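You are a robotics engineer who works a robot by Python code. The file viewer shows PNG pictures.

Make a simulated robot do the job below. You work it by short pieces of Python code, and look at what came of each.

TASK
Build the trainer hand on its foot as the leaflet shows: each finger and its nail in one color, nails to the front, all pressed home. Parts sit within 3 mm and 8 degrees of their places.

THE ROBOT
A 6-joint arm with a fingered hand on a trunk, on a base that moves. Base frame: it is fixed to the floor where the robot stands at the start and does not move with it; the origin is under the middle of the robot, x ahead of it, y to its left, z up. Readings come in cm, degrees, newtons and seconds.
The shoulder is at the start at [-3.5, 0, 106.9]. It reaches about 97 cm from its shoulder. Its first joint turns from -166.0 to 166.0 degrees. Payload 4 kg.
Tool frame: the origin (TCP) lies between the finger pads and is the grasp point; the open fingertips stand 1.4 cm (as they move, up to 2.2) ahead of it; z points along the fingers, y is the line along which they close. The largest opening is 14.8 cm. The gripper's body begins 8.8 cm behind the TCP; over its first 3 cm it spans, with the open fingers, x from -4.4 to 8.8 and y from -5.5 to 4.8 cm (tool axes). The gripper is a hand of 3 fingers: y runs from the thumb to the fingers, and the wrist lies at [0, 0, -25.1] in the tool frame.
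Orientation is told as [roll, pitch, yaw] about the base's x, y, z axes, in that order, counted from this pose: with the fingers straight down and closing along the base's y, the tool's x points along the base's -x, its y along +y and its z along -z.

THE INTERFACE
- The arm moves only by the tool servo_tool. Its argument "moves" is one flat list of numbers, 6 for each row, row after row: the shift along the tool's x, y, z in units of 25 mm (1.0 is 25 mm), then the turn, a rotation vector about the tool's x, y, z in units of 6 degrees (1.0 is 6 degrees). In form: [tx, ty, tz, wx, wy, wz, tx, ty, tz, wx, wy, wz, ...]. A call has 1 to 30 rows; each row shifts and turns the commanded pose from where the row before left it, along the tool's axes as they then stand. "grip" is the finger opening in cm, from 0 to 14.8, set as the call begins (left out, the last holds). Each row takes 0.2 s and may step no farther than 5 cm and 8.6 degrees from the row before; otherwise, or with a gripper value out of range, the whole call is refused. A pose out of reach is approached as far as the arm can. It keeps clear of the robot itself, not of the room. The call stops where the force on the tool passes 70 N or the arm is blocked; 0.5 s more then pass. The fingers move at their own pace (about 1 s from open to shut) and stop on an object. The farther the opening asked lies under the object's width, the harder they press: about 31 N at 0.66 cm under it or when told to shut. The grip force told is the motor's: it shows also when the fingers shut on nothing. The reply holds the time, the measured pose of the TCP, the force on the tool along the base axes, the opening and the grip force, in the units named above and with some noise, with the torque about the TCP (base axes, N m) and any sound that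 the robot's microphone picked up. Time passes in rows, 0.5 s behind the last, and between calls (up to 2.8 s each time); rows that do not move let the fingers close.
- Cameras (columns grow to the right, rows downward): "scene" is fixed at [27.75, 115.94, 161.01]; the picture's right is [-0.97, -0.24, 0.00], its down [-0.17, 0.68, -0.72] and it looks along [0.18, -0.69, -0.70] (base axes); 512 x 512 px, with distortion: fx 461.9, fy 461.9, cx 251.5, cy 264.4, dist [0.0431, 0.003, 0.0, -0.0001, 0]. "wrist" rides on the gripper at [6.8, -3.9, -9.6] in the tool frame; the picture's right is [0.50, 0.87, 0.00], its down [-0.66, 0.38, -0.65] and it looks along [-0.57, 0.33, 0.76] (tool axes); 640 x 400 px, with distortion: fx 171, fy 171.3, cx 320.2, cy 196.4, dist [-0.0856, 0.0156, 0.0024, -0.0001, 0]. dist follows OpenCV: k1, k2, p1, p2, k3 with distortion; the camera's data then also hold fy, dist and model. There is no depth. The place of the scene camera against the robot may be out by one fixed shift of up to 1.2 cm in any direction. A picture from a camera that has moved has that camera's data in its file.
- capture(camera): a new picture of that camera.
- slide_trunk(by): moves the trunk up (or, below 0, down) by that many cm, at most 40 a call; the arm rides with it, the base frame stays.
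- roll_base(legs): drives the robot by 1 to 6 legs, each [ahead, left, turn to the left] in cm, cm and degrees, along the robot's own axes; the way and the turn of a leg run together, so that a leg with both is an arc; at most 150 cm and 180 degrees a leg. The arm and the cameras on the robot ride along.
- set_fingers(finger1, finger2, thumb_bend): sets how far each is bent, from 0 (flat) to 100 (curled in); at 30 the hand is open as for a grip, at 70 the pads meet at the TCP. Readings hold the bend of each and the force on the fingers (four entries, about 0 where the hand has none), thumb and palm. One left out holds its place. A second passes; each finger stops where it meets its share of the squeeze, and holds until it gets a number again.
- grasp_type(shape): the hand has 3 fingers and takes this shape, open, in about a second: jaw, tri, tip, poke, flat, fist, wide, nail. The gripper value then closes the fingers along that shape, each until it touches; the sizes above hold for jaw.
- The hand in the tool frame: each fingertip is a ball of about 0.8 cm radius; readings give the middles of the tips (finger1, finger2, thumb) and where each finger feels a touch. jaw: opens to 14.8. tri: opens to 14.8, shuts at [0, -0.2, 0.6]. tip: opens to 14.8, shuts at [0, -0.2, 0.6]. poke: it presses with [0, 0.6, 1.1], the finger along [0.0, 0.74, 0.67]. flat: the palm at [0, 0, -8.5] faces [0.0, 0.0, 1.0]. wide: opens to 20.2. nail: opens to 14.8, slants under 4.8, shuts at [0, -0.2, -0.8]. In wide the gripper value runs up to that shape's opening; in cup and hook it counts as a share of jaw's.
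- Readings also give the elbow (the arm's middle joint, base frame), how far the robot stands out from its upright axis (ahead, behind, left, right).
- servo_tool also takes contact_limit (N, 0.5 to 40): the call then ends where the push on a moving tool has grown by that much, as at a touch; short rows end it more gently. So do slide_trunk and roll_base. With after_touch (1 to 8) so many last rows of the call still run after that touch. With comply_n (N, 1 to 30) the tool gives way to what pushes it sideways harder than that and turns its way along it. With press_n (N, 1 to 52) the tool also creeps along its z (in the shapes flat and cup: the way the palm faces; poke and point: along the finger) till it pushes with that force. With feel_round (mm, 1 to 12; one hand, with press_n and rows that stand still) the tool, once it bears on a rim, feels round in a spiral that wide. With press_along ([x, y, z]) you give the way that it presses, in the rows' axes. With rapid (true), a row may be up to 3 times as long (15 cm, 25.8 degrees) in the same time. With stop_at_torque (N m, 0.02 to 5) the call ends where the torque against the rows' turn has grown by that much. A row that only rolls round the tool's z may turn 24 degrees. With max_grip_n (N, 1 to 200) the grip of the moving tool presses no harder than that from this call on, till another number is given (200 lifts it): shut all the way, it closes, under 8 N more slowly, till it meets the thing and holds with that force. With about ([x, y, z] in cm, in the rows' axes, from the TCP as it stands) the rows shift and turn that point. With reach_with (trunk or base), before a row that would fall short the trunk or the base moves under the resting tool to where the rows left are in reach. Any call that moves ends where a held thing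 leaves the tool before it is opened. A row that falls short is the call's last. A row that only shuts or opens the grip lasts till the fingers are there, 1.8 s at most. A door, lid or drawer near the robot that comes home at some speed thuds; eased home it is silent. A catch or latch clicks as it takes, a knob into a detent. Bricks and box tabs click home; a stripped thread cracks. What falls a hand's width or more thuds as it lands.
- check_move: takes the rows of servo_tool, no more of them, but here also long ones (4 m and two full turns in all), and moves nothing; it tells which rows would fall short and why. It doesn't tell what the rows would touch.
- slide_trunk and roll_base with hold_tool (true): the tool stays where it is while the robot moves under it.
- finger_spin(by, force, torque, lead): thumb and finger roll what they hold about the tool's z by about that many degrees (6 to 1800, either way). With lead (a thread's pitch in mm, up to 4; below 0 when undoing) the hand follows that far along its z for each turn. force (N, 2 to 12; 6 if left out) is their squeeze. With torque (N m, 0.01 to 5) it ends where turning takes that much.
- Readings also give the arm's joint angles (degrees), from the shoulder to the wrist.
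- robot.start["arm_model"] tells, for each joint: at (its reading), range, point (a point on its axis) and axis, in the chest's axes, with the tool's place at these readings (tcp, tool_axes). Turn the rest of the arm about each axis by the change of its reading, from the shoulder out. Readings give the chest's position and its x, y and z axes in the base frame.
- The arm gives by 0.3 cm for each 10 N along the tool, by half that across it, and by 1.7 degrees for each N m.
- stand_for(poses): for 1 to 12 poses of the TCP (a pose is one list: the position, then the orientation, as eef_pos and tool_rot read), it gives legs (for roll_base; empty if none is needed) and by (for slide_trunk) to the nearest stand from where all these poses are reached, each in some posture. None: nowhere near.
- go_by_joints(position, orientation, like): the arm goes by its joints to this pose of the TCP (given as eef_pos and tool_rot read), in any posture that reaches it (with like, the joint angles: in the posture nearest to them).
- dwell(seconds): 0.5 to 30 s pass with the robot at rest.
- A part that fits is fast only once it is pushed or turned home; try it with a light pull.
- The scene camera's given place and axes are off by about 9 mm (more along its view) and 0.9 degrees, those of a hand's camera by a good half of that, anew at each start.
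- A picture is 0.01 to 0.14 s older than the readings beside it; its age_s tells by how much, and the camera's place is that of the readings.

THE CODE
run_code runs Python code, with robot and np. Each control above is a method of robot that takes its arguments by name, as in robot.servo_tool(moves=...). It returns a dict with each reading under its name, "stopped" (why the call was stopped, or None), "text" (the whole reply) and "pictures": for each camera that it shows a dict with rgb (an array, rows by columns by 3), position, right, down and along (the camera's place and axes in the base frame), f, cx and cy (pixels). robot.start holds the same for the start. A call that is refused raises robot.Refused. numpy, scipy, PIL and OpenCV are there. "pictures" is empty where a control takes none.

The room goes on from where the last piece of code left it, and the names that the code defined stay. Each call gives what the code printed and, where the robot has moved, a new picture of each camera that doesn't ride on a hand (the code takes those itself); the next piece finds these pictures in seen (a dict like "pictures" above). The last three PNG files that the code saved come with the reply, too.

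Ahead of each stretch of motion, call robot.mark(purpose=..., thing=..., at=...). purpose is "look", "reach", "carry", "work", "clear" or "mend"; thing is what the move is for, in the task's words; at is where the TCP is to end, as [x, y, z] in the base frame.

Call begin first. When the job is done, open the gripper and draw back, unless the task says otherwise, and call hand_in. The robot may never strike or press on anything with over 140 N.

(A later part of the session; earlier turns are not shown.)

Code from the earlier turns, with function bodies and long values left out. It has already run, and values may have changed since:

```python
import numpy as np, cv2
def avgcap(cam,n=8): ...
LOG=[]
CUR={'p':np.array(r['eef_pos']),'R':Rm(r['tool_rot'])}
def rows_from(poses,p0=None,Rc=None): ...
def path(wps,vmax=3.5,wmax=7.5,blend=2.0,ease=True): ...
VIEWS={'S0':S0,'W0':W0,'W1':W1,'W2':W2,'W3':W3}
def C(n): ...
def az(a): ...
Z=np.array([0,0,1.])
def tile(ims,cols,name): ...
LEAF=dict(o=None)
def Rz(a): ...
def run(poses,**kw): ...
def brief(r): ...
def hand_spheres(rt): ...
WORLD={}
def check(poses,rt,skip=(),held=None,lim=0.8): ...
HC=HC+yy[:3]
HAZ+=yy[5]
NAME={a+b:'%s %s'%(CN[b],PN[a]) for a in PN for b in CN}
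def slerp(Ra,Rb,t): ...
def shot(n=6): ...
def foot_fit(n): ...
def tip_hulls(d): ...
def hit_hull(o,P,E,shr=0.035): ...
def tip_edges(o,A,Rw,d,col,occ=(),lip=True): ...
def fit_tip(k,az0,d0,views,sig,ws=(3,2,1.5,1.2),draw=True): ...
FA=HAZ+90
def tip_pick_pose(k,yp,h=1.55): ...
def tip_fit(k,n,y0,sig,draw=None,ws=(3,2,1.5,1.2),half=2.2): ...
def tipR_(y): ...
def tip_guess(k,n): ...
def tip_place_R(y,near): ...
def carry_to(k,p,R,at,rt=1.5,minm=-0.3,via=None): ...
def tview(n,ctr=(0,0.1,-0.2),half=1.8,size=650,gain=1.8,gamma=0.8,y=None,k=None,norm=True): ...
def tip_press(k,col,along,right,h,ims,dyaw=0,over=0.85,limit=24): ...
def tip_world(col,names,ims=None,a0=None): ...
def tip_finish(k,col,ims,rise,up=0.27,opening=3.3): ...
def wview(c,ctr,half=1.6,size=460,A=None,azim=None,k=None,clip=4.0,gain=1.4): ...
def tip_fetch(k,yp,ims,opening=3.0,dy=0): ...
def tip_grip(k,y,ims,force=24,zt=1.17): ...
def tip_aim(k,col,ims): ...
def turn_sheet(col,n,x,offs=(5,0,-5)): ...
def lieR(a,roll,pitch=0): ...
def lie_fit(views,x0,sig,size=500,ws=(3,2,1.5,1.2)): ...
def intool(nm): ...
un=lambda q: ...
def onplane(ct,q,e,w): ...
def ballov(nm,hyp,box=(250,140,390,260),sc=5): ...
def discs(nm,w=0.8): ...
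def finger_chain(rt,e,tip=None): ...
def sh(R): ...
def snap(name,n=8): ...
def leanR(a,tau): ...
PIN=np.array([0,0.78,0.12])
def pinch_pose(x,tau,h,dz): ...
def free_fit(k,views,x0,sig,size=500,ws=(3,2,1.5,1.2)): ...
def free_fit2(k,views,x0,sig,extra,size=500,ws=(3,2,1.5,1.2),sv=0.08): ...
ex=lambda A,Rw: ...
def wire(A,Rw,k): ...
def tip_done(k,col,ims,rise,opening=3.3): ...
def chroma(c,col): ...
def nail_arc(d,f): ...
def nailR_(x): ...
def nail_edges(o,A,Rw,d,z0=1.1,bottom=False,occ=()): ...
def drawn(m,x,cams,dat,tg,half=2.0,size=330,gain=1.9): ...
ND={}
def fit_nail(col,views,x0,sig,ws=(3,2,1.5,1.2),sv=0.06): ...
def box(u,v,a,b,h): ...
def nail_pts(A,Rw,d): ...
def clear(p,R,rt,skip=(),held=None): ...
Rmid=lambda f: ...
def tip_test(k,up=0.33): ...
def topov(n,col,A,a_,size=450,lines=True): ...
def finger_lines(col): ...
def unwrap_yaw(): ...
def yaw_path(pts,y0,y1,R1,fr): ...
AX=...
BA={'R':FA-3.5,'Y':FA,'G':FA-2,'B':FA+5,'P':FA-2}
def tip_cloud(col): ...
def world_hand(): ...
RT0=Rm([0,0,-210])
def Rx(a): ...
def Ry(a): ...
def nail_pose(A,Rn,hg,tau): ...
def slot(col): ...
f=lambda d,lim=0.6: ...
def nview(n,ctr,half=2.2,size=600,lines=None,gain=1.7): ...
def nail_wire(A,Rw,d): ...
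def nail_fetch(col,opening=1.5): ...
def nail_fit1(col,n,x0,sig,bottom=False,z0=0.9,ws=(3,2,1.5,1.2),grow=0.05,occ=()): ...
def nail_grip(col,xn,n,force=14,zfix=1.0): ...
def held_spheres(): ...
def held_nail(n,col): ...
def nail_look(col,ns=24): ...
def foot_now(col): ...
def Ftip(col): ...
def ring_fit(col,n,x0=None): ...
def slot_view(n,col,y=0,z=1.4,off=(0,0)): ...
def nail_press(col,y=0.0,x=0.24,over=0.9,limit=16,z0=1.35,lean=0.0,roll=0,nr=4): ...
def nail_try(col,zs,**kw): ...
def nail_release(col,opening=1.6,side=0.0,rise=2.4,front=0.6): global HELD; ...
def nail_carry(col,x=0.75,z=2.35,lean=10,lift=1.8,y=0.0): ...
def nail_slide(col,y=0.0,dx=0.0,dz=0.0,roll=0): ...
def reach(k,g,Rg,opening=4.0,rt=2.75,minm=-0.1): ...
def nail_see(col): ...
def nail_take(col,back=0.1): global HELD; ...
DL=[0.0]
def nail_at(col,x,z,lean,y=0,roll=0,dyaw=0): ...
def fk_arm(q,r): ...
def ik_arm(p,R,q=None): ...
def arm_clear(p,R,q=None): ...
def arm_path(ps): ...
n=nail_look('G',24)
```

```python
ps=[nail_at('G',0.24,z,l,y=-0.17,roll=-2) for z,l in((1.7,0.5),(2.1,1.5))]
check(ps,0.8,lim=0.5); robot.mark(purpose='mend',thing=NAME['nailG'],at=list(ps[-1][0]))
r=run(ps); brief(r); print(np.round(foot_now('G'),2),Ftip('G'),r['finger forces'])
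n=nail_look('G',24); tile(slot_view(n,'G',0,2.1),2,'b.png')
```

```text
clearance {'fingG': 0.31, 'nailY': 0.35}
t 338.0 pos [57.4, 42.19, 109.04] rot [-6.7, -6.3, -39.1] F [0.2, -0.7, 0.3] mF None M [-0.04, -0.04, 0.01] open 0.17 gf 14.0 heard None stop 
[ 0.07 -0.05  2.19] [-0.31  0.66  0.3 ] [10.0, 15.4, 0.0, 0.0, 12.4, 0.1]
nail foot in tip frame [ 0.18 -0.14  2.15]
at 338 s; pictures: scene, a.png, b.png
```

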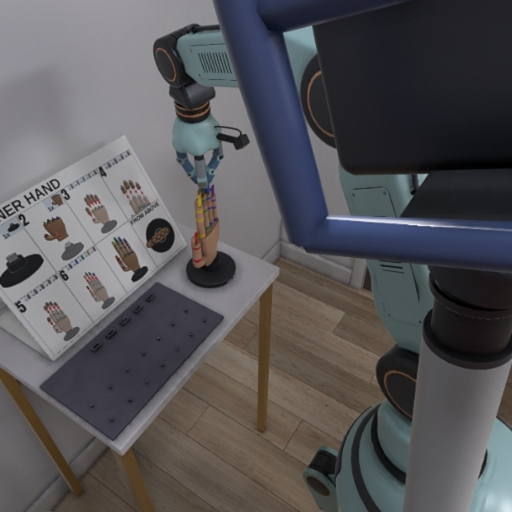

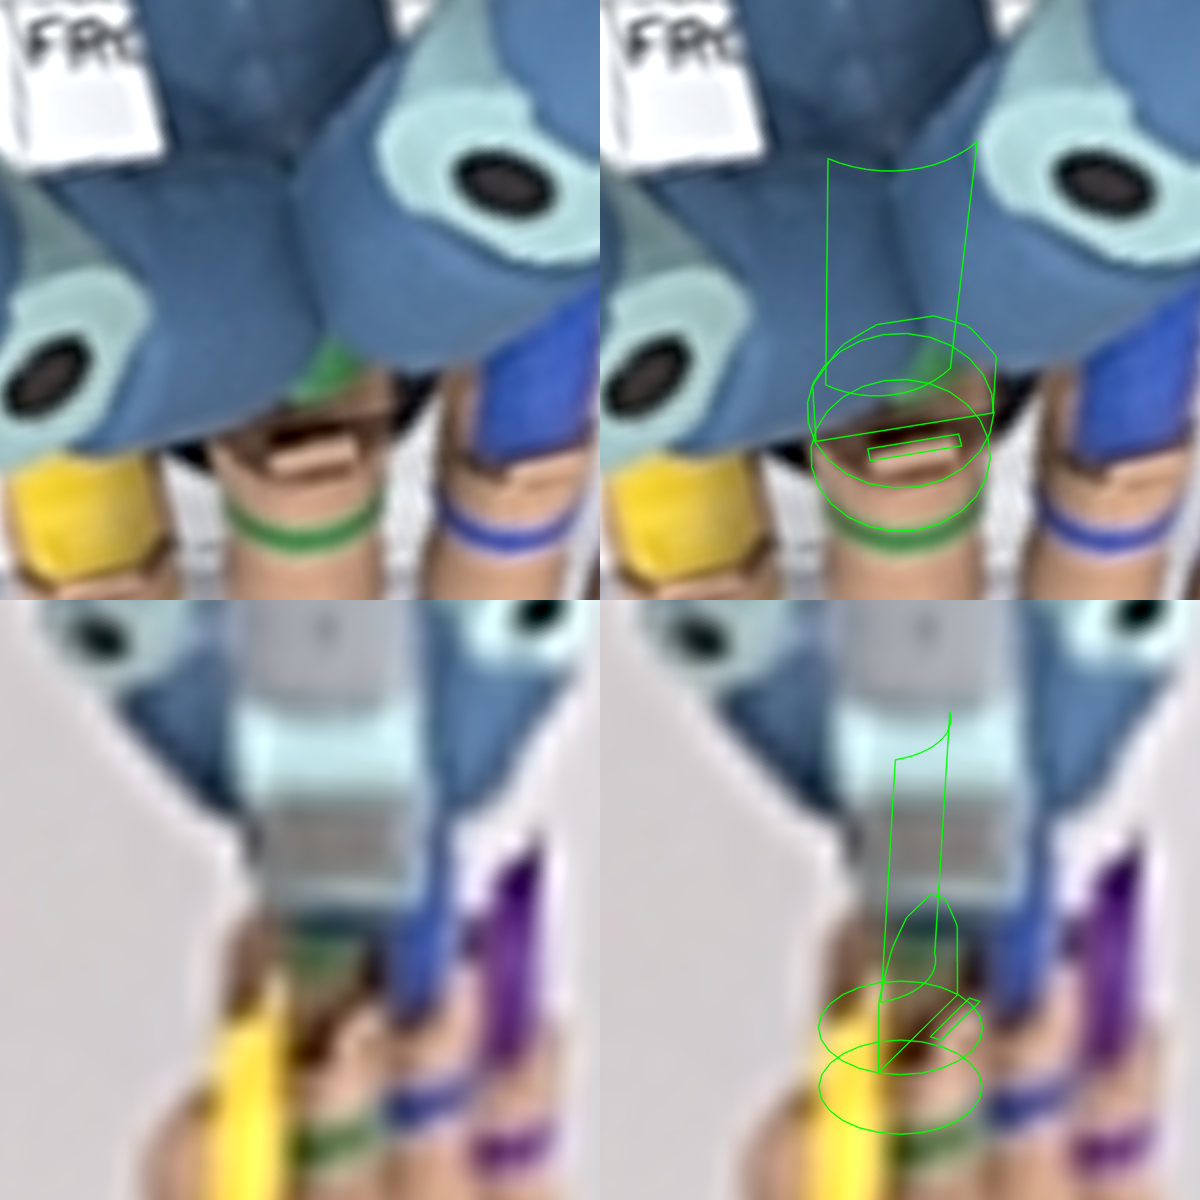

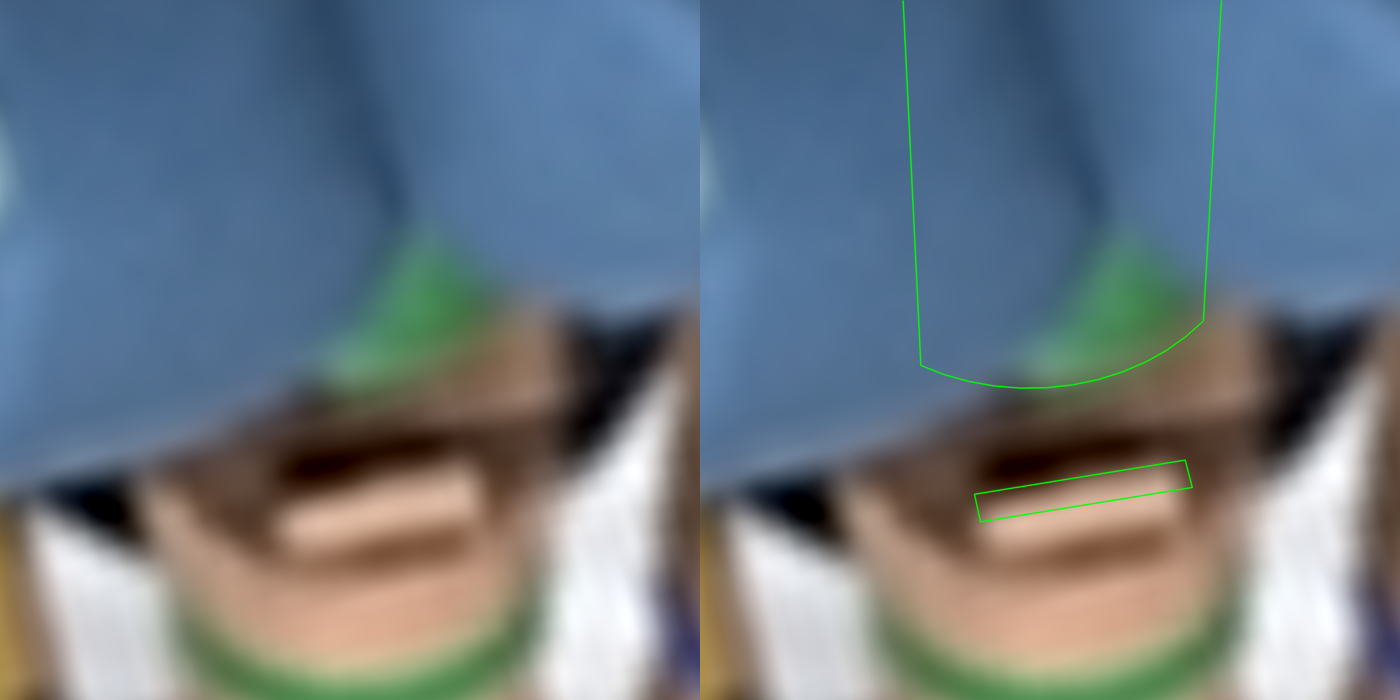

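```python
ps=[nail_at('G',x_,z,l,y=-0.17,roll=-2) for x_,z,l in((0.22,1.7,1.0),(0.24,1.35,0),(0.26,1.05,0),(0.26,0.75,0),(0.26,0.5,0))]
robot.mark(purpose='work',thing=NAME['nailG'],at=list(nail_at('G',0.26,1.35,0,y=-0.17,roll=-2)[0]))
r=run(ps,contact_limit=16); brief(r); print(np.round(foot_now('G'),2),Ftip('G'),r['finger forces'])
```

```text
t 339.5 pos [57.28, 42.45, 107.92] rot [-7.4, -5.5, -38.4] F [-0.6, -0.9, 11.6] mF None M [0.05, 0.0, 0.03] open 0.34 gf 13.8 heard snap stop 
[ 0.29 -0.28  1.06] [ 0.45  0.98 11.6 ] [12.1, 17.6, 0.1, 0.1, 14.7, 0.0]
at 340 s; pictures: scene
```

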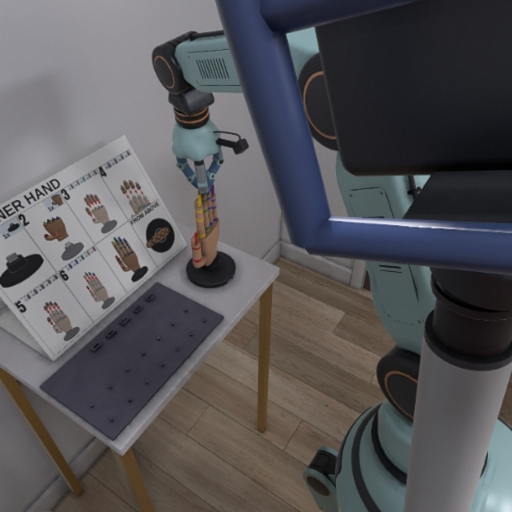

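```python
r=nail_try('G',[0.85,1.08,1.17],x=0.26,y=-0.17,roll=-2)
```

```text
t 341.0 pos [57.36, 42.38, 108.1] rot [-7.2, -5.3, -38.5] F [-0.4, -0.2, 0.1] mF [-0.26, -0.44, 0.24] M [0.0, -0.01, 0.01] open 0.2 gf 9.9 heard None stop 
foot [ 0.2  -0.24  1.24] [0.19 0.48 0.24] [6.6, 11.8, 0.1, 0.0, 8.7, 0.0]
at 341 s; pictures: scene
```

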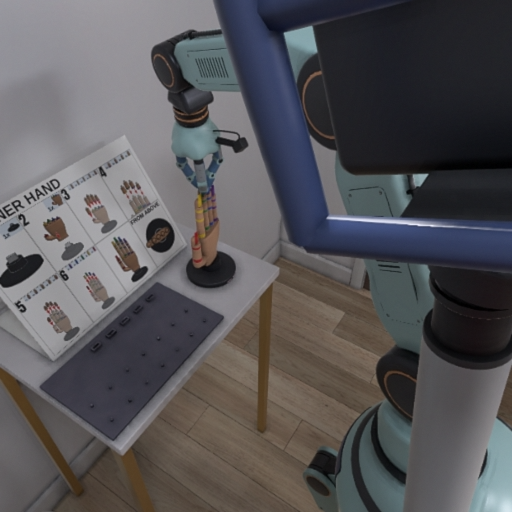

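```python
r=nail_try('G',[1.25],x=0.26,y=-0.17,roll=-2)
```

```text
t 342.1 pos [57.36, 42.37, 108.1] rot [-7.2, -5.2, -38.5] F [-0.6, 0.3, -0.6] mF [-0.34, -0.3, 0.32] M [0.03, 0.0, -0.01] open 0.24 gf 10.0 heard None stop 
foot [ 0.21 -0.23  1.24] [0.29 0.35 0.32] [6.8, 12.0, 0.1, 0.1, 8.7, 0.0]
at 342 s; pictures: scene
```

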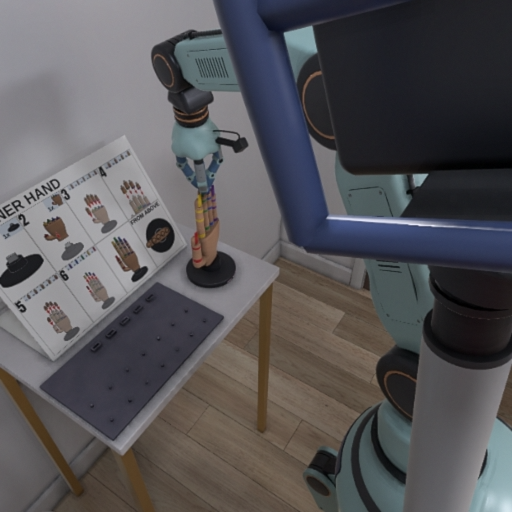

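```python
r=nail_try('G',[1.32],x=0.26,y=-0.17,roll=-2)
```

```text
t 343.2 pos [57.36, 42.36, 108.13] rot [-7.2, -5.2, -38.5] F [0.7, 0.0, -1.8] mF [-0.47, -0.37, -2.29] M [-0.01, 0.04, 0.0] open 0.18 gf 13.7 heard None stop 
foot [ 0.2  -0.22  1.27] [ 0.41  0.44 -2.29] [9.7, 14.6, 0.1, 0.0, 10.6, 0.0]
at 343 s; pictures: scene
```

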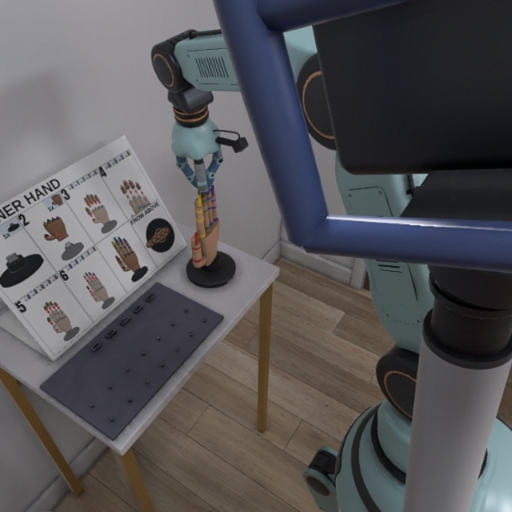

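```python
A,Rn=slot('Y'); WORLD['nailY']=[(P-Z*0.03+Rn@np.array([0.15,0.06,0]),0.06,0.04) for P in nail_pts(A,Rn,ND['Y'])]
A,Rn=slot('G'); WORLD['nailG']=[(P-Z*0.03+Rn@np.array([0.05,0,0]),0.06,0.04) for P in nail_pts(A,Rn,ND['G'])]
p0,R=CUR['p'].copy(),CUR['R'].copy(); Rb_=Rz(BA['G']); p0[2]-=0.1
for op in(0.8,1.0,1.2):
    for sd_ in(0,0.15):
        print(op,sd_,[{k:round(float(v),2) for k,v in clear(p0+Rb_@np.array([0,sd_,h]),R,0.8+op/2.08).items() if v<0.6} for h in(0,0.7)])
```

```text
0.8 0 [{'fingG': 0.01, 'nailB': 0.44, 'nailY': -0.09, 'nailG': 0.12}, {'nailY': 0.38, 'nailG': 0.14}]
0.8 0.15 [{'fingG': 0.01, 'nailB': 0.37, 'nailY': 0.02, 'nailG': 0.11}, {'nailY': 0.45, 'nailG': 0.11}]
1.0 0 [{'fingG': 0.04, 'nailB': 0.44, 'nailY': -0.11, 'nailG': 0.19}, {'nailY': 0.35, 'nailG': 0.21}]
1.0 0.15 [{'fingG': 0.04, 'nailB': 0.39, 'nailY': -0.01, 'nailG': 0.19}, {'nailY': 0.41, 'nailG': 0.19}]
1.2 0 [{'fingG': 0.08, 'nailB': 0.46, 'nailY': -0.12, 'nailG': 0.27}, {'nailY': 0.34, 'nailG': 0.29}]
1.2 0.15 [{'fingG': 0.08, 'nailB': 0.42, 'nailY': -0.04, 'nailG': 0.26}, {'nailY': 0.39, 'nailG': 0.27}]
at 343 s; pictures: none, as the robot has not moved
```

```python
n=nail_release('G',opening=1.0,side=0.25,rise=3.0,front=1.0); DL[0]=0
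```

```text
clearance {'fingG': 0.06, 'nailB': 0.45, 'nailY': -0.1, 'nailG': 0.19}
t 345.1 pos [56.43, 42.38, 111.2] rot [-7.1, -5.3, -38.5] F [-0.4, 0.5, -0.4] mF None M [-0.04, -0.02, 0.0] open 1.08 gf 0.1 heard None stop 
[[1.07, 0.69, 0.57], [-1.1, 0.56, 0.58], [-0.01, -1.31, 0.62]] [0.0, 0.0, 0.1, 0.0, 0.0, 0.1]
at 345 s; pictures: scene, a.png
```

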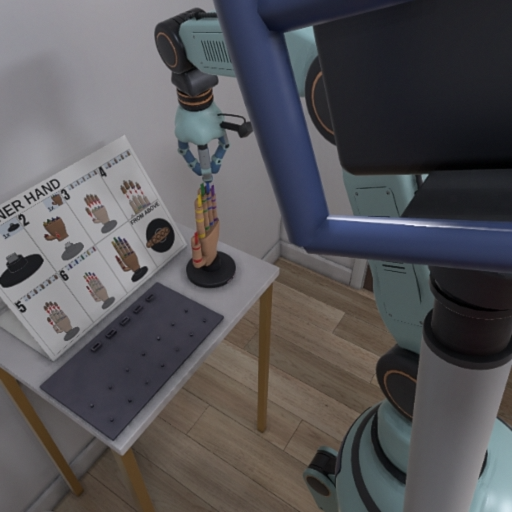

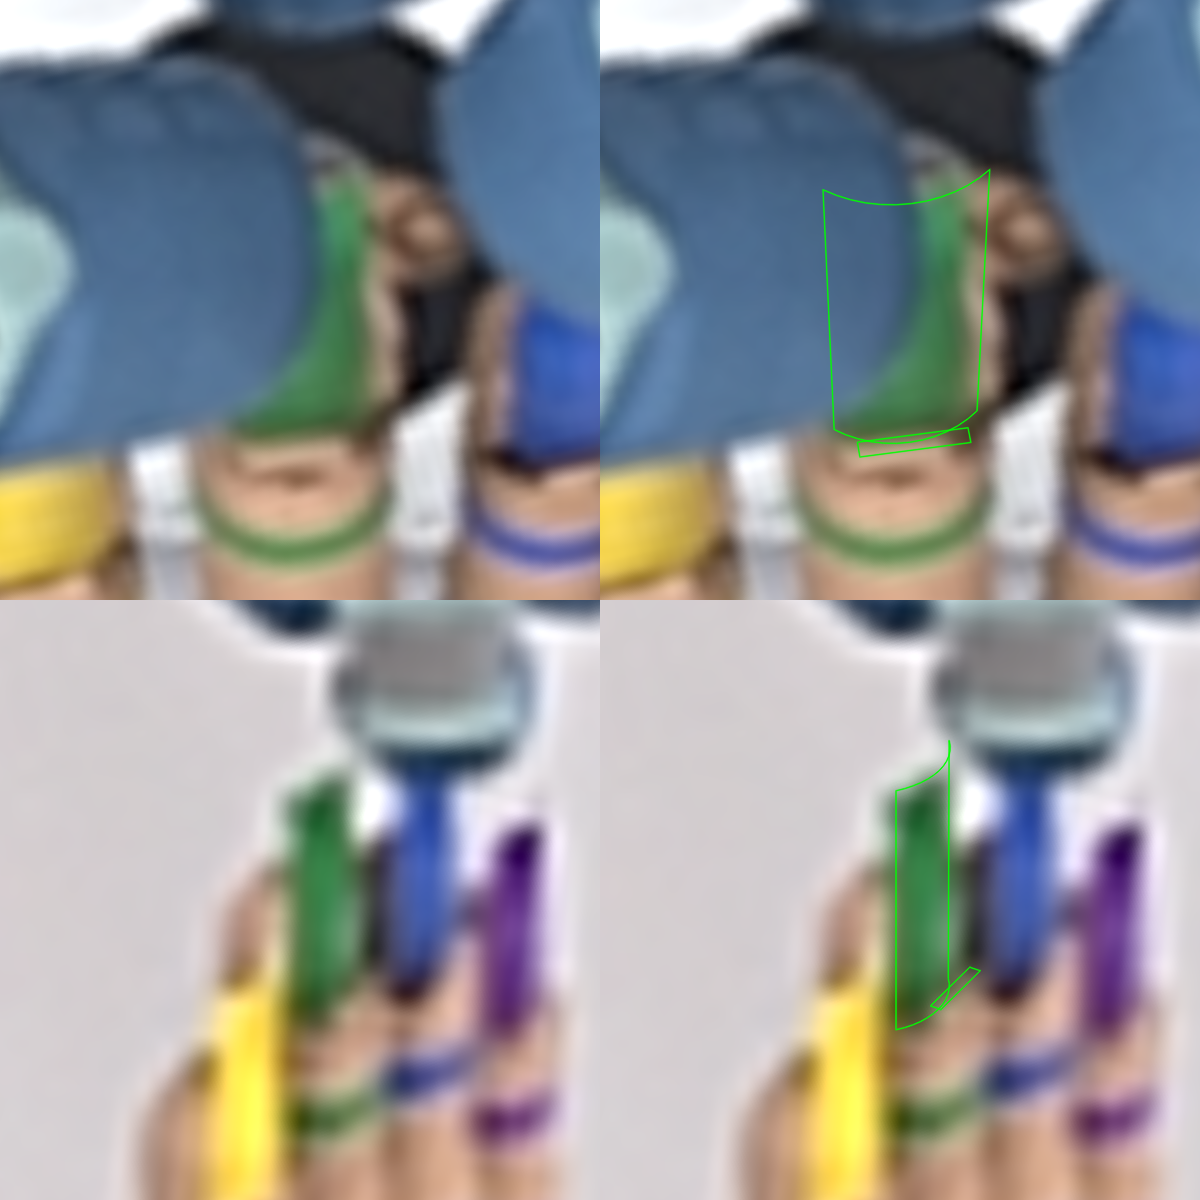

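```python
CAMT=np.array([6.8,-3.9,-9.6])
pts_=np.array([AX[c]+Z*h for c in 'RYGBP' for h in(4.2,2.5,0,-3,-6)])
def vis(p,R,op):
    S=hand_spheres(0.8+op/2.08)[:63]; P=p+S[:,:3]@R.T; c=p+R@CAMT; out=[]
    for q in pts_:
        d=q-c; L=np.linalg.norm(d); d/=L; t=np.clip((P-c)@d,0,L); out.append((np.linalg.norm(c+t[:,None]*d-P,axis=1)-S[:,3]).min())
    return np.array(out)
res_=[]
for lean in(15,25,35):
  for d in(10,13):
    for z in(104,107,110):
      for op in(8,12):
        R=Rz(FA)@Ry(lean)@RT0; p=np.array([*(AX['G']+az(FA)*d)[:2],z]); v=vis(p,R,op); cl=min(clear(p,R,0.8+op/2.08).values())
        res_.append((lean,d,z,op,round(float(v.min()),2),round(float(cl),1),round(float(np.linalg.norm(p+R@CAMT-AX['G'])),1)))
for q in res_:
    if q[4]>0.3 and q[5]>4.5: print(q)
```

```text
(25, 10, 110, 8, 0.67, 5.2, 24.0)
(25, 13, 110, 12, 1.34, 6.7, 26.7)
(35, 10, 110, 8, 1.17, 5.9, 23.8)
(35, 10, 110, 12, 2.78, 5.6, 23.8)
(35, 13, 107, 12, 0.86, 6.3, 25.7)
(35, 13, 110, 8, 1.36, 8.5, 26.6)
(35, 13, 110, 12, 2.89, 7.7, 26.6)
at 345 s; pictures: none, as the robot has not moved
```

```python
R=Rz(FA)@Ry(30)@RT0; p=np.array([*(AX['G']+az(FA)*12.5)[:2],110.5]); p0,Rc=CUR['p'].copy(),CUR['R'].copy()
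ps=path([(p0+Z*3.2+az(FA)*1.5,slerp(Rc,R,0.12)),(p0+Z*2.8+az(FA)*7,slerp(Rc,R,0.6)),(p,R)],vmax=3.0,blend=1.5)
for op in(1.1,4,8,12): check(ps[1:],0.8+op/2.08,lim=2.5)
print(robot.check_move(moves=rows_from(ps))['text'][:300])
robot.mark(purpose='clear',thing='trainer hand',at=list(p))
r=run(ps,grip=12); brief(r)
n=shot(16); sn='S'+n; VIEWS[sn]=avgcap('scene',24)
ctr=AX['G']-Z*6+az(HAZ)*1.0
tile([nview(n,ctr,13,900,gain=1.2),nview(sn,ctr-Z*3,15,900,gain=1.2)],2,'a.png')
W_=[]
for c in 'RYGBP':
    A,Rn=slot(c); W_+=nail_wire(A,Rn,ND[c]*[0.93,1,1])
ctr=AX['G']+Z*0.5+az(HAZ)*(-1.0)
tile([nview(n,ctr,5.5,800,gain=1.2),nview(n,ctr,5.5,800,gain=1.2,lines=W_),nview(n,AX['R']+Z*0.5,4,800,gain=1.2),nview(n,AX['R']+Z*0.5,4,800,gain=1.2,lines=W_)],2,'b.png')
```

```text
clearance {}
clearance {}
clearance {}
clearance {}
every row is in reach
fingertips at the last pose, as now bent (base frame): [[45.5, 44.8, 109.8], [46.9, 43.4, 110.8], [45.2, 42.5, 109.8]]
t 346.7 pos [45.64, 43.56, 110.55] rot [15.9, -25.9, -40.5] F [-0.8, -0.4, 0.2] mF None M [-0.02, 0.0, 0.0] open 11.89 gf 0.0 heard None stop
at 347 s; pictures: scene, a.png, b.png
```

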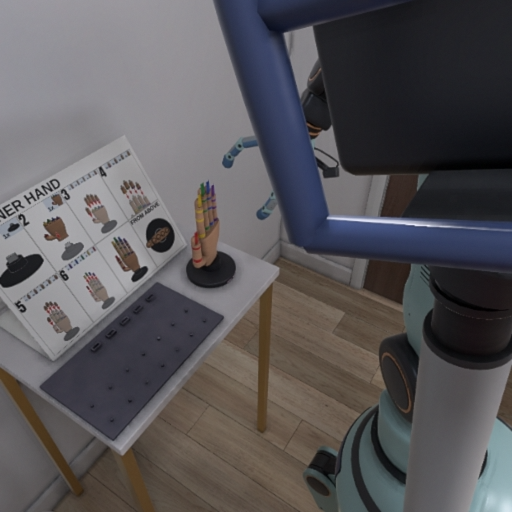

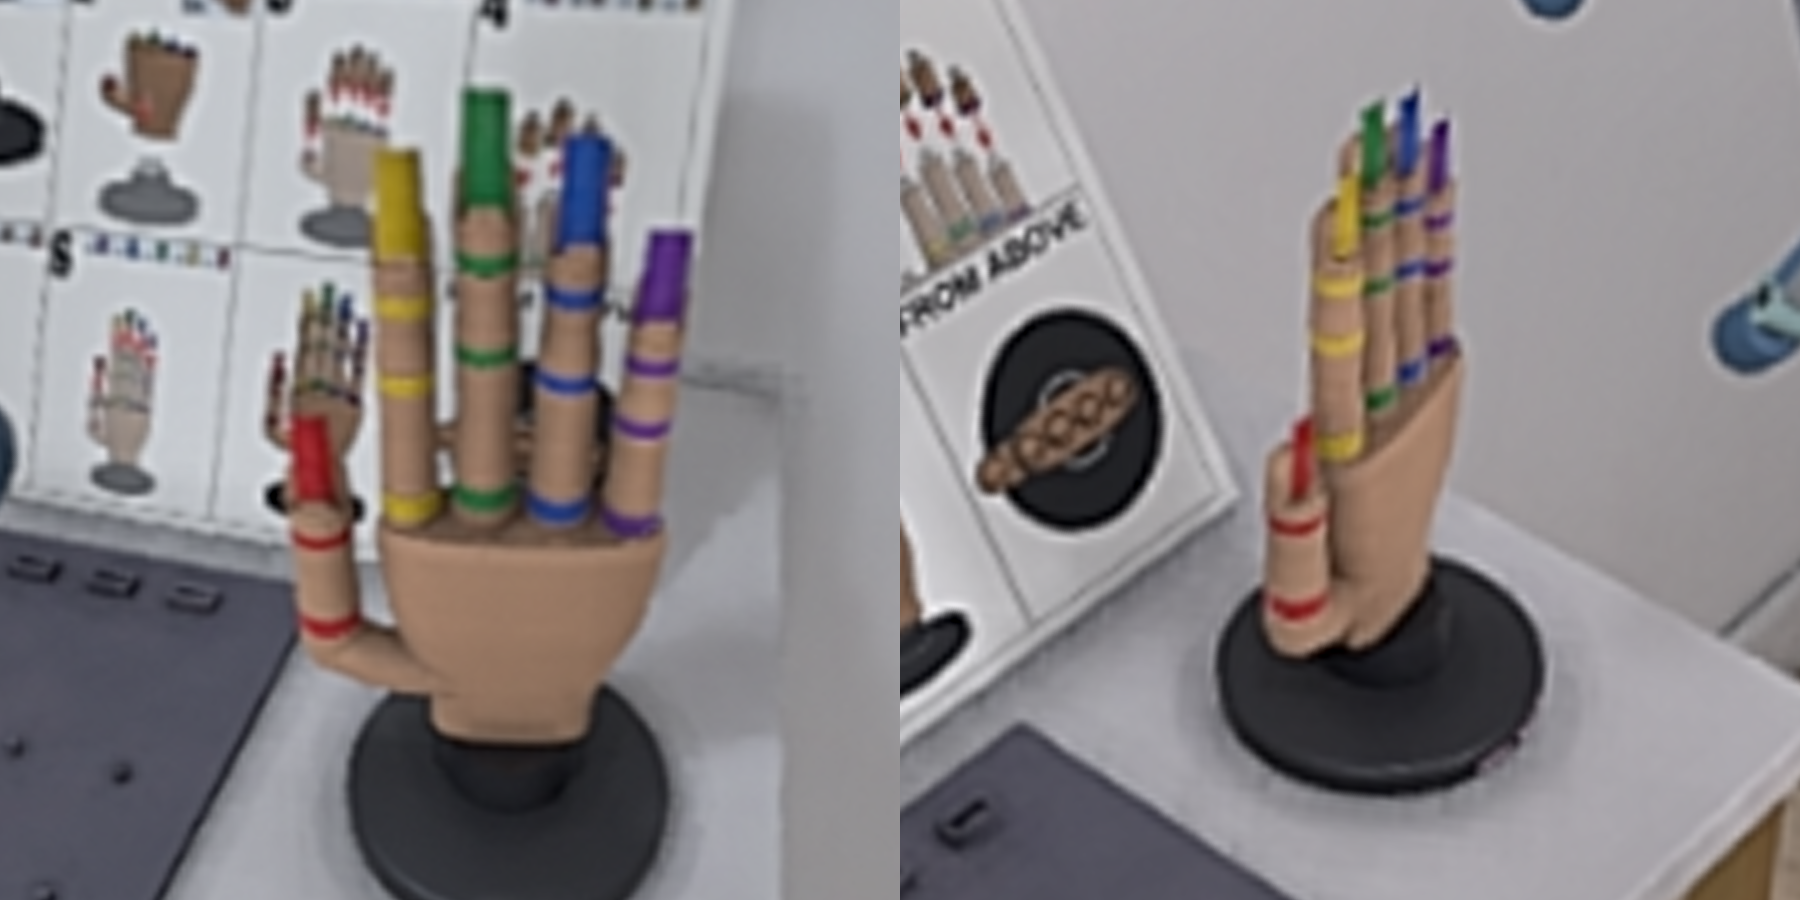

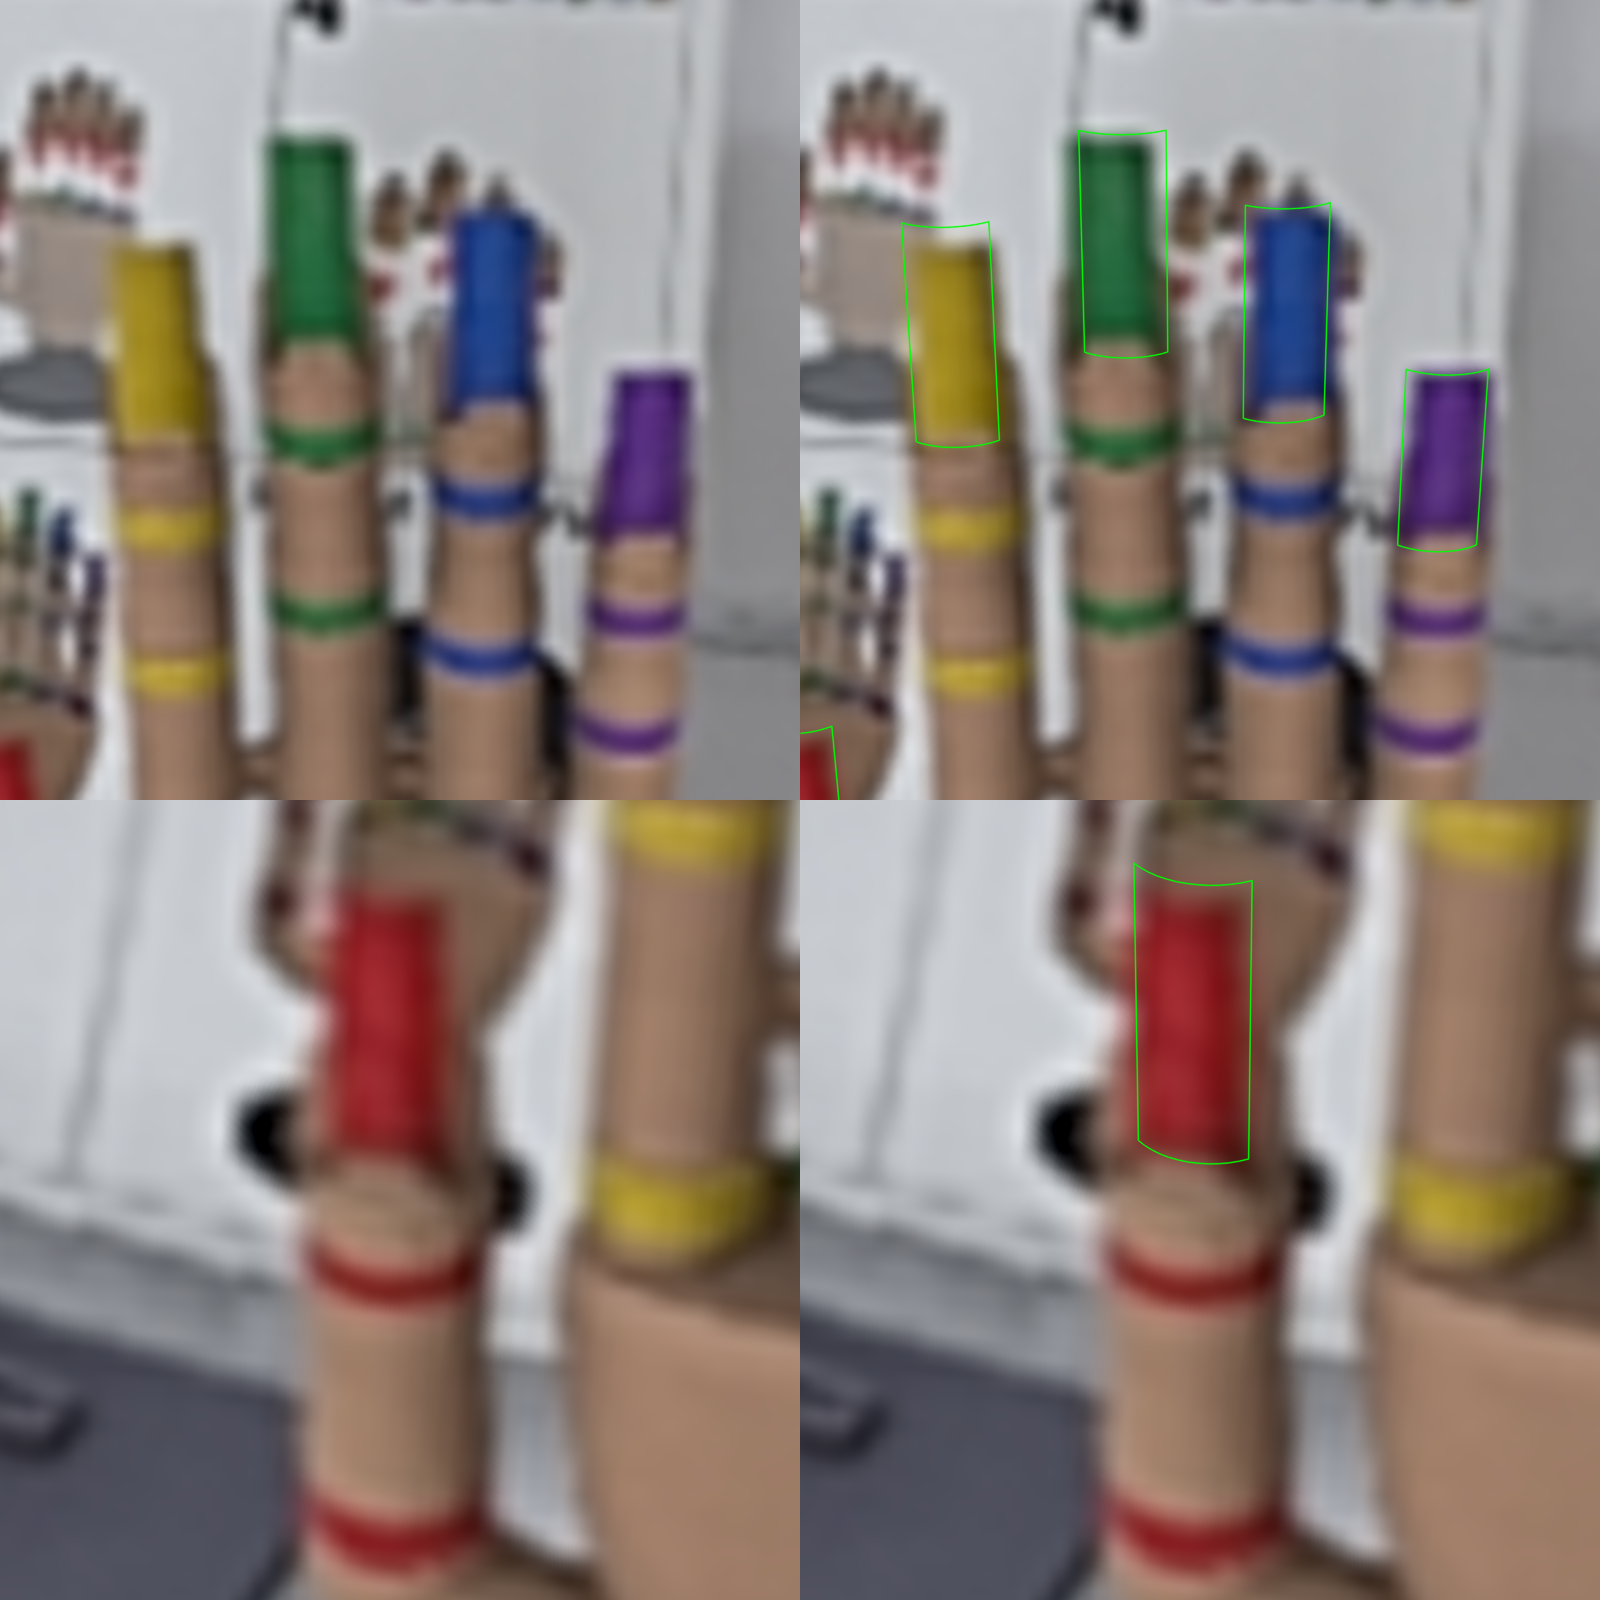

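```python
print({k:np.round(v,2) for k,v in AX.items()},BA)
x_=foot_fit(n)
c0=np.array([*((AX['G']+AX['B'])/2)[:2],96.3])
o,e1,e2=LEAF['f']
c=C(n); d=c0+Z*1.0+az(HAZ)*3.6-c['position']; nn=np.cross(e1,e2); q=c['position']+d*((o-c['position'])@nn)/(d@nn)
s0=robot.start['pictures']['scene']['rgb'] if 'pictures' in robot.start else None
tile([nview(n,c0,5.0,800,gain=1.4),nview(sn,c0,5.0,800,gain=1.4),nview(n,np.array([*HC[:2],87.5]),7,800,gain=1.6),nview(sn,AX['R']-Z*2,4.5,800,gain=1.4)],2,'a.png')
from PIL import Image
im=np.clip(np.array(C(sn)['rgb'],float),0,255).astype(np.uint8)
Image.fromarray(im[130:440,0:290]).resize((1160,1240),Image.BICUBIC).save('b.png')
print(list(VIEWS)[:12])
```

```text
{'R': array([58.47, 46.94, 95.11]), 'Y': array([ 57.97,  44.37, 102.93]), 'G': array([ 57.95,  42.06, 104.07]), 'B': array([ 57.73,  39.95, 103.07]), 'P': array([ 57.39,  37.75, 101.06])} {'R': np.float64(169.51382659422637), 'Y': np.float64(173.01382659422637), 'G': np.float64(171.01382659422637), 'B': np.float64(176.01382659422637), 'P': np.float64(171.01382659422637)}
n [55] mad [0.13] W137 [57.44 41.    5.9 ] [0.02 0.01 0.02]
['S0', 'W0', 'W1', 'W2', 'W3', 'W4', 'W5', 'W6', 'S6', 'W7', 'S7', 'W8']
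at 347 s; pictures: a.png, b.png
```

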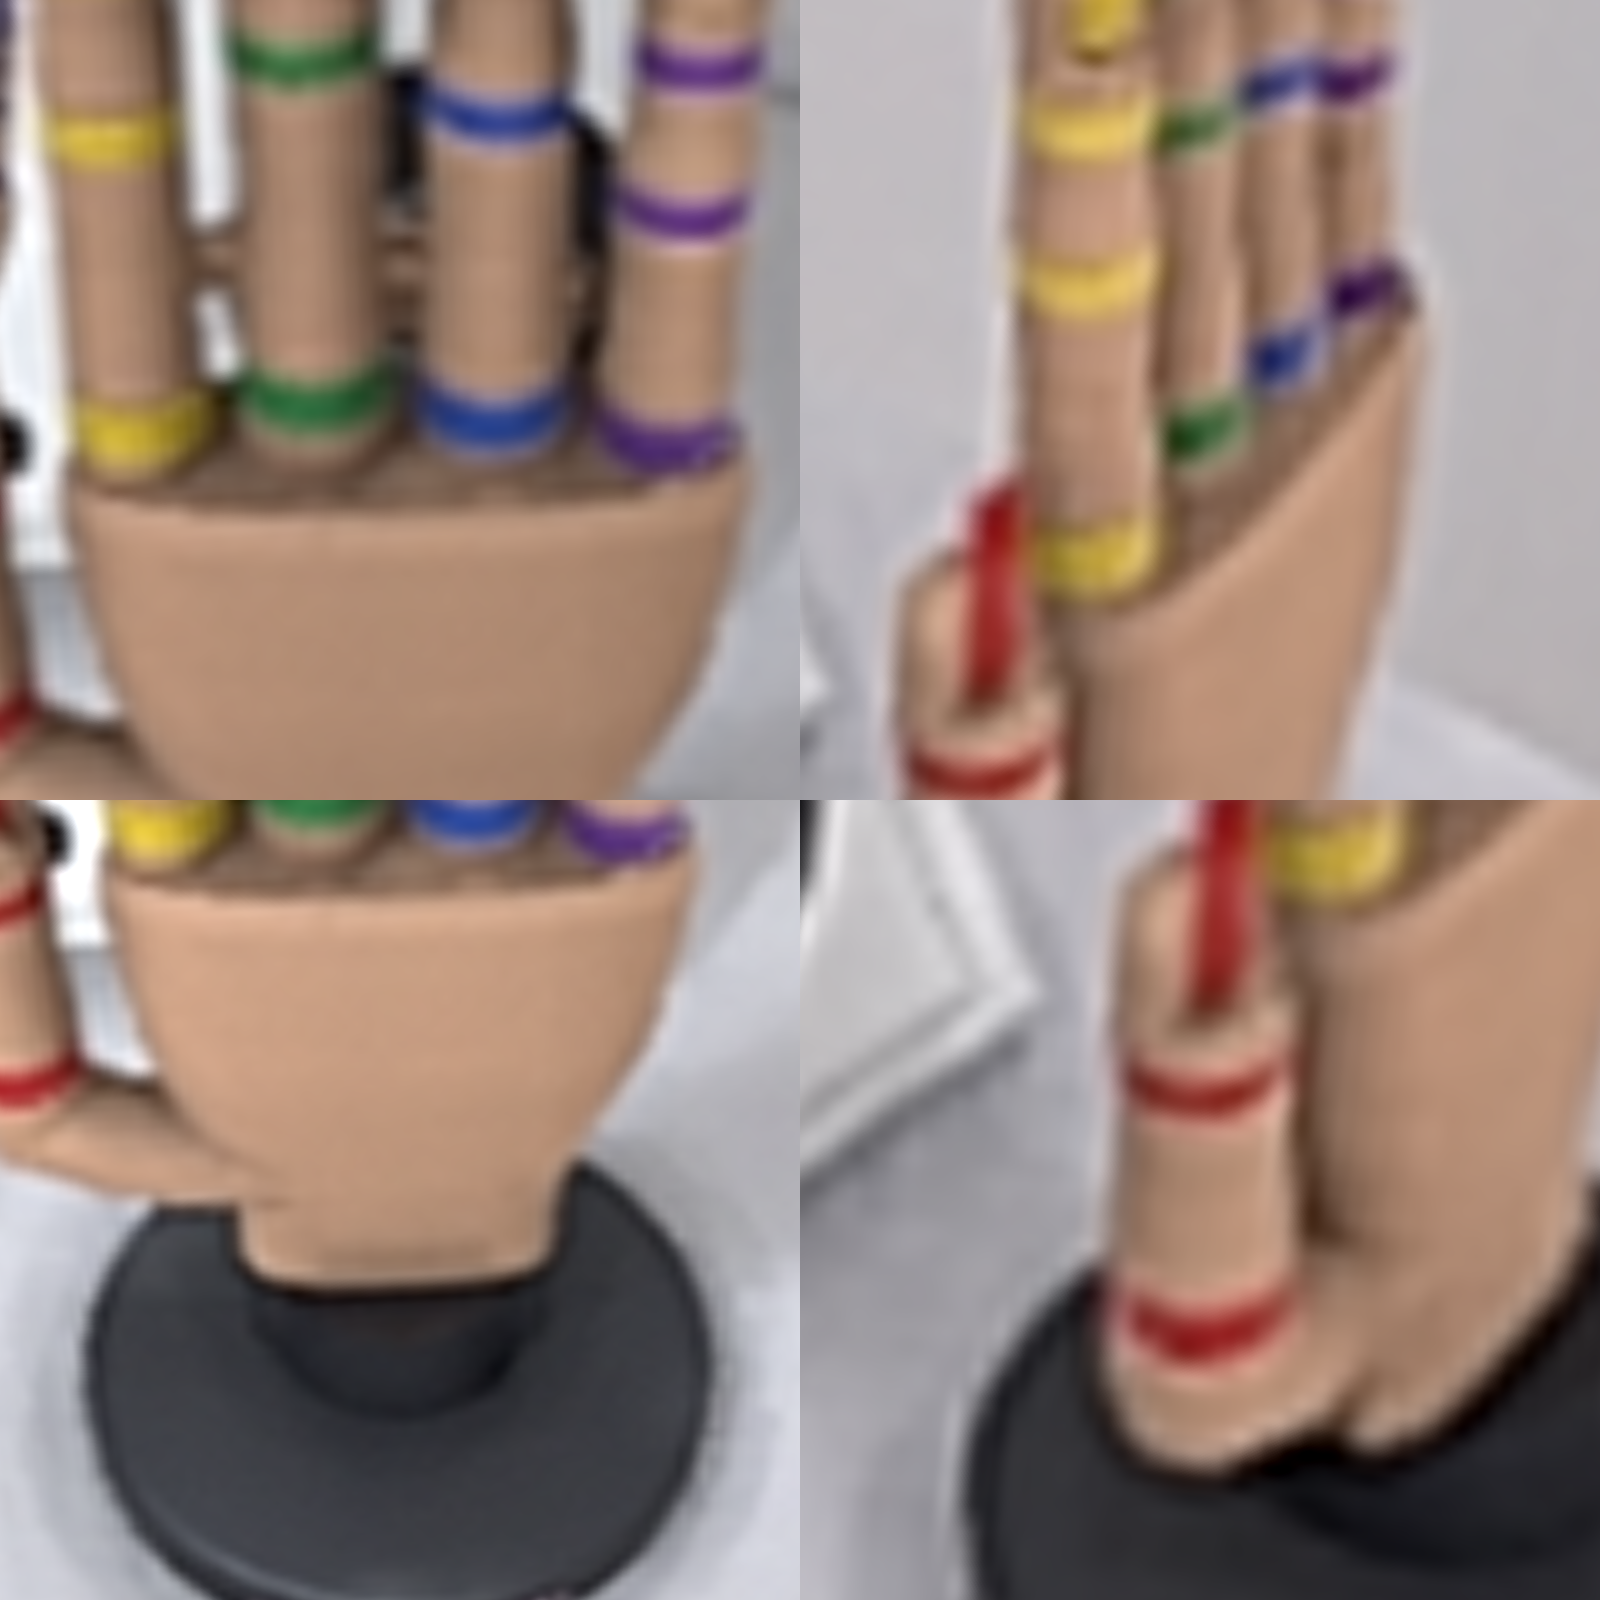

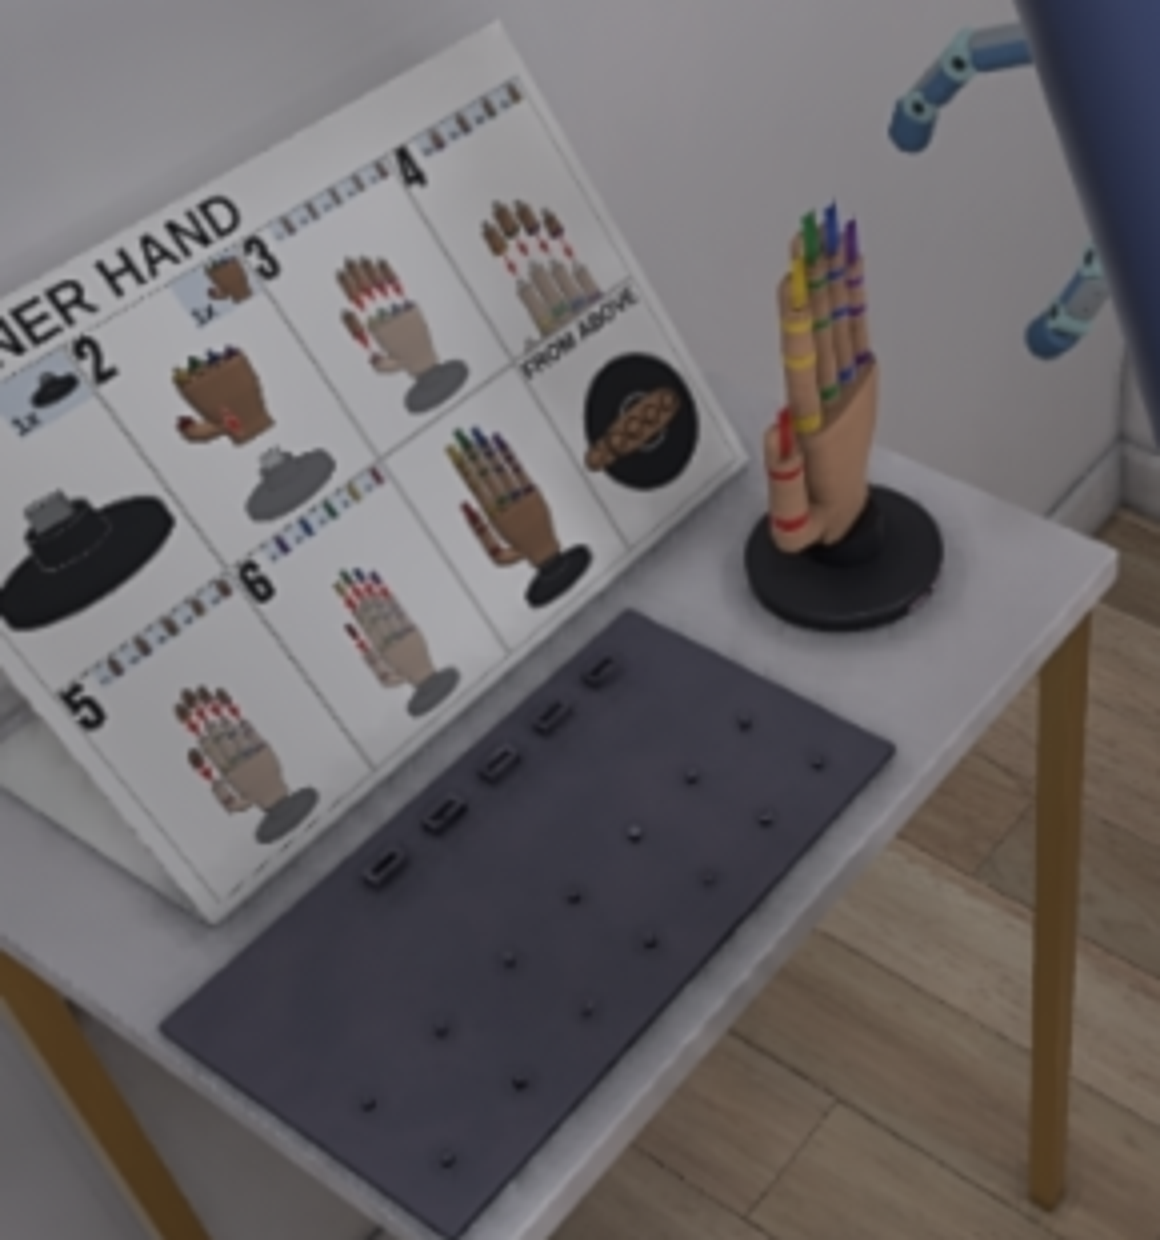

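```python
print(PIN if isinstance(PIN,dict) else np.round(PIN,2))
sv=[k for k in VIEWS if k[0]=='S']; wv=[k for k in VIEWS if k[0]=='W']
print(sv[:14])
near=[(k,round(float(np.linalg.norm(C(k)['position']-c0)),1)) for k in wv[:30]]; print(near)
ks=[k for k,d in near if d<22][:4]
tile([nview(k,c0,5.0,600,gain=1.4) for k in ks]+[nview('S0',c0-Z*8,22,600,gain=1.2),nview(sn,c0-Z*8,22,600,gain=1.2)],2,'a.png'); print(ks)
```

```text
[0.   0.78 0.12]
['S0', 'S6', 'S7', 'S8', 'S10', 'Sa', 'Sb', 'Sc', 'Sd', 'Se', 'SW100', 'SW101', 'SW102', 'SW103']
[('W0', 62.3), ('W1', 72.6), ('W2', 46.6), ('W3', 32.7), ('W4', 25.0), ('W5', 23.5), ('W6', 19.2), ('W7', 13.7), ('W8', 9.8), ('W9', 16.1), ('W10', 34.5), ('W11', 27.7), ('W12', 27.6), ('W13', 16.0), ('W14', 14.5), ('W15', 14.3), ('W16', 16.5), ('W17', 24.5), ('W18', 24.4), ('W19', 19.0), ('W20', 16.5), ('W21', 19.3), ('W22', 24.9), ('W23', 24.9), ('W24', 18.0), ('W25', 15.9), ('W26', 18.9), ('W27', 16.3), ('W28', 16.3), ('W29', 17.7)]
['W6', 'W7', 'W8', 'W9']
at 347 s; pictures: a.png
```

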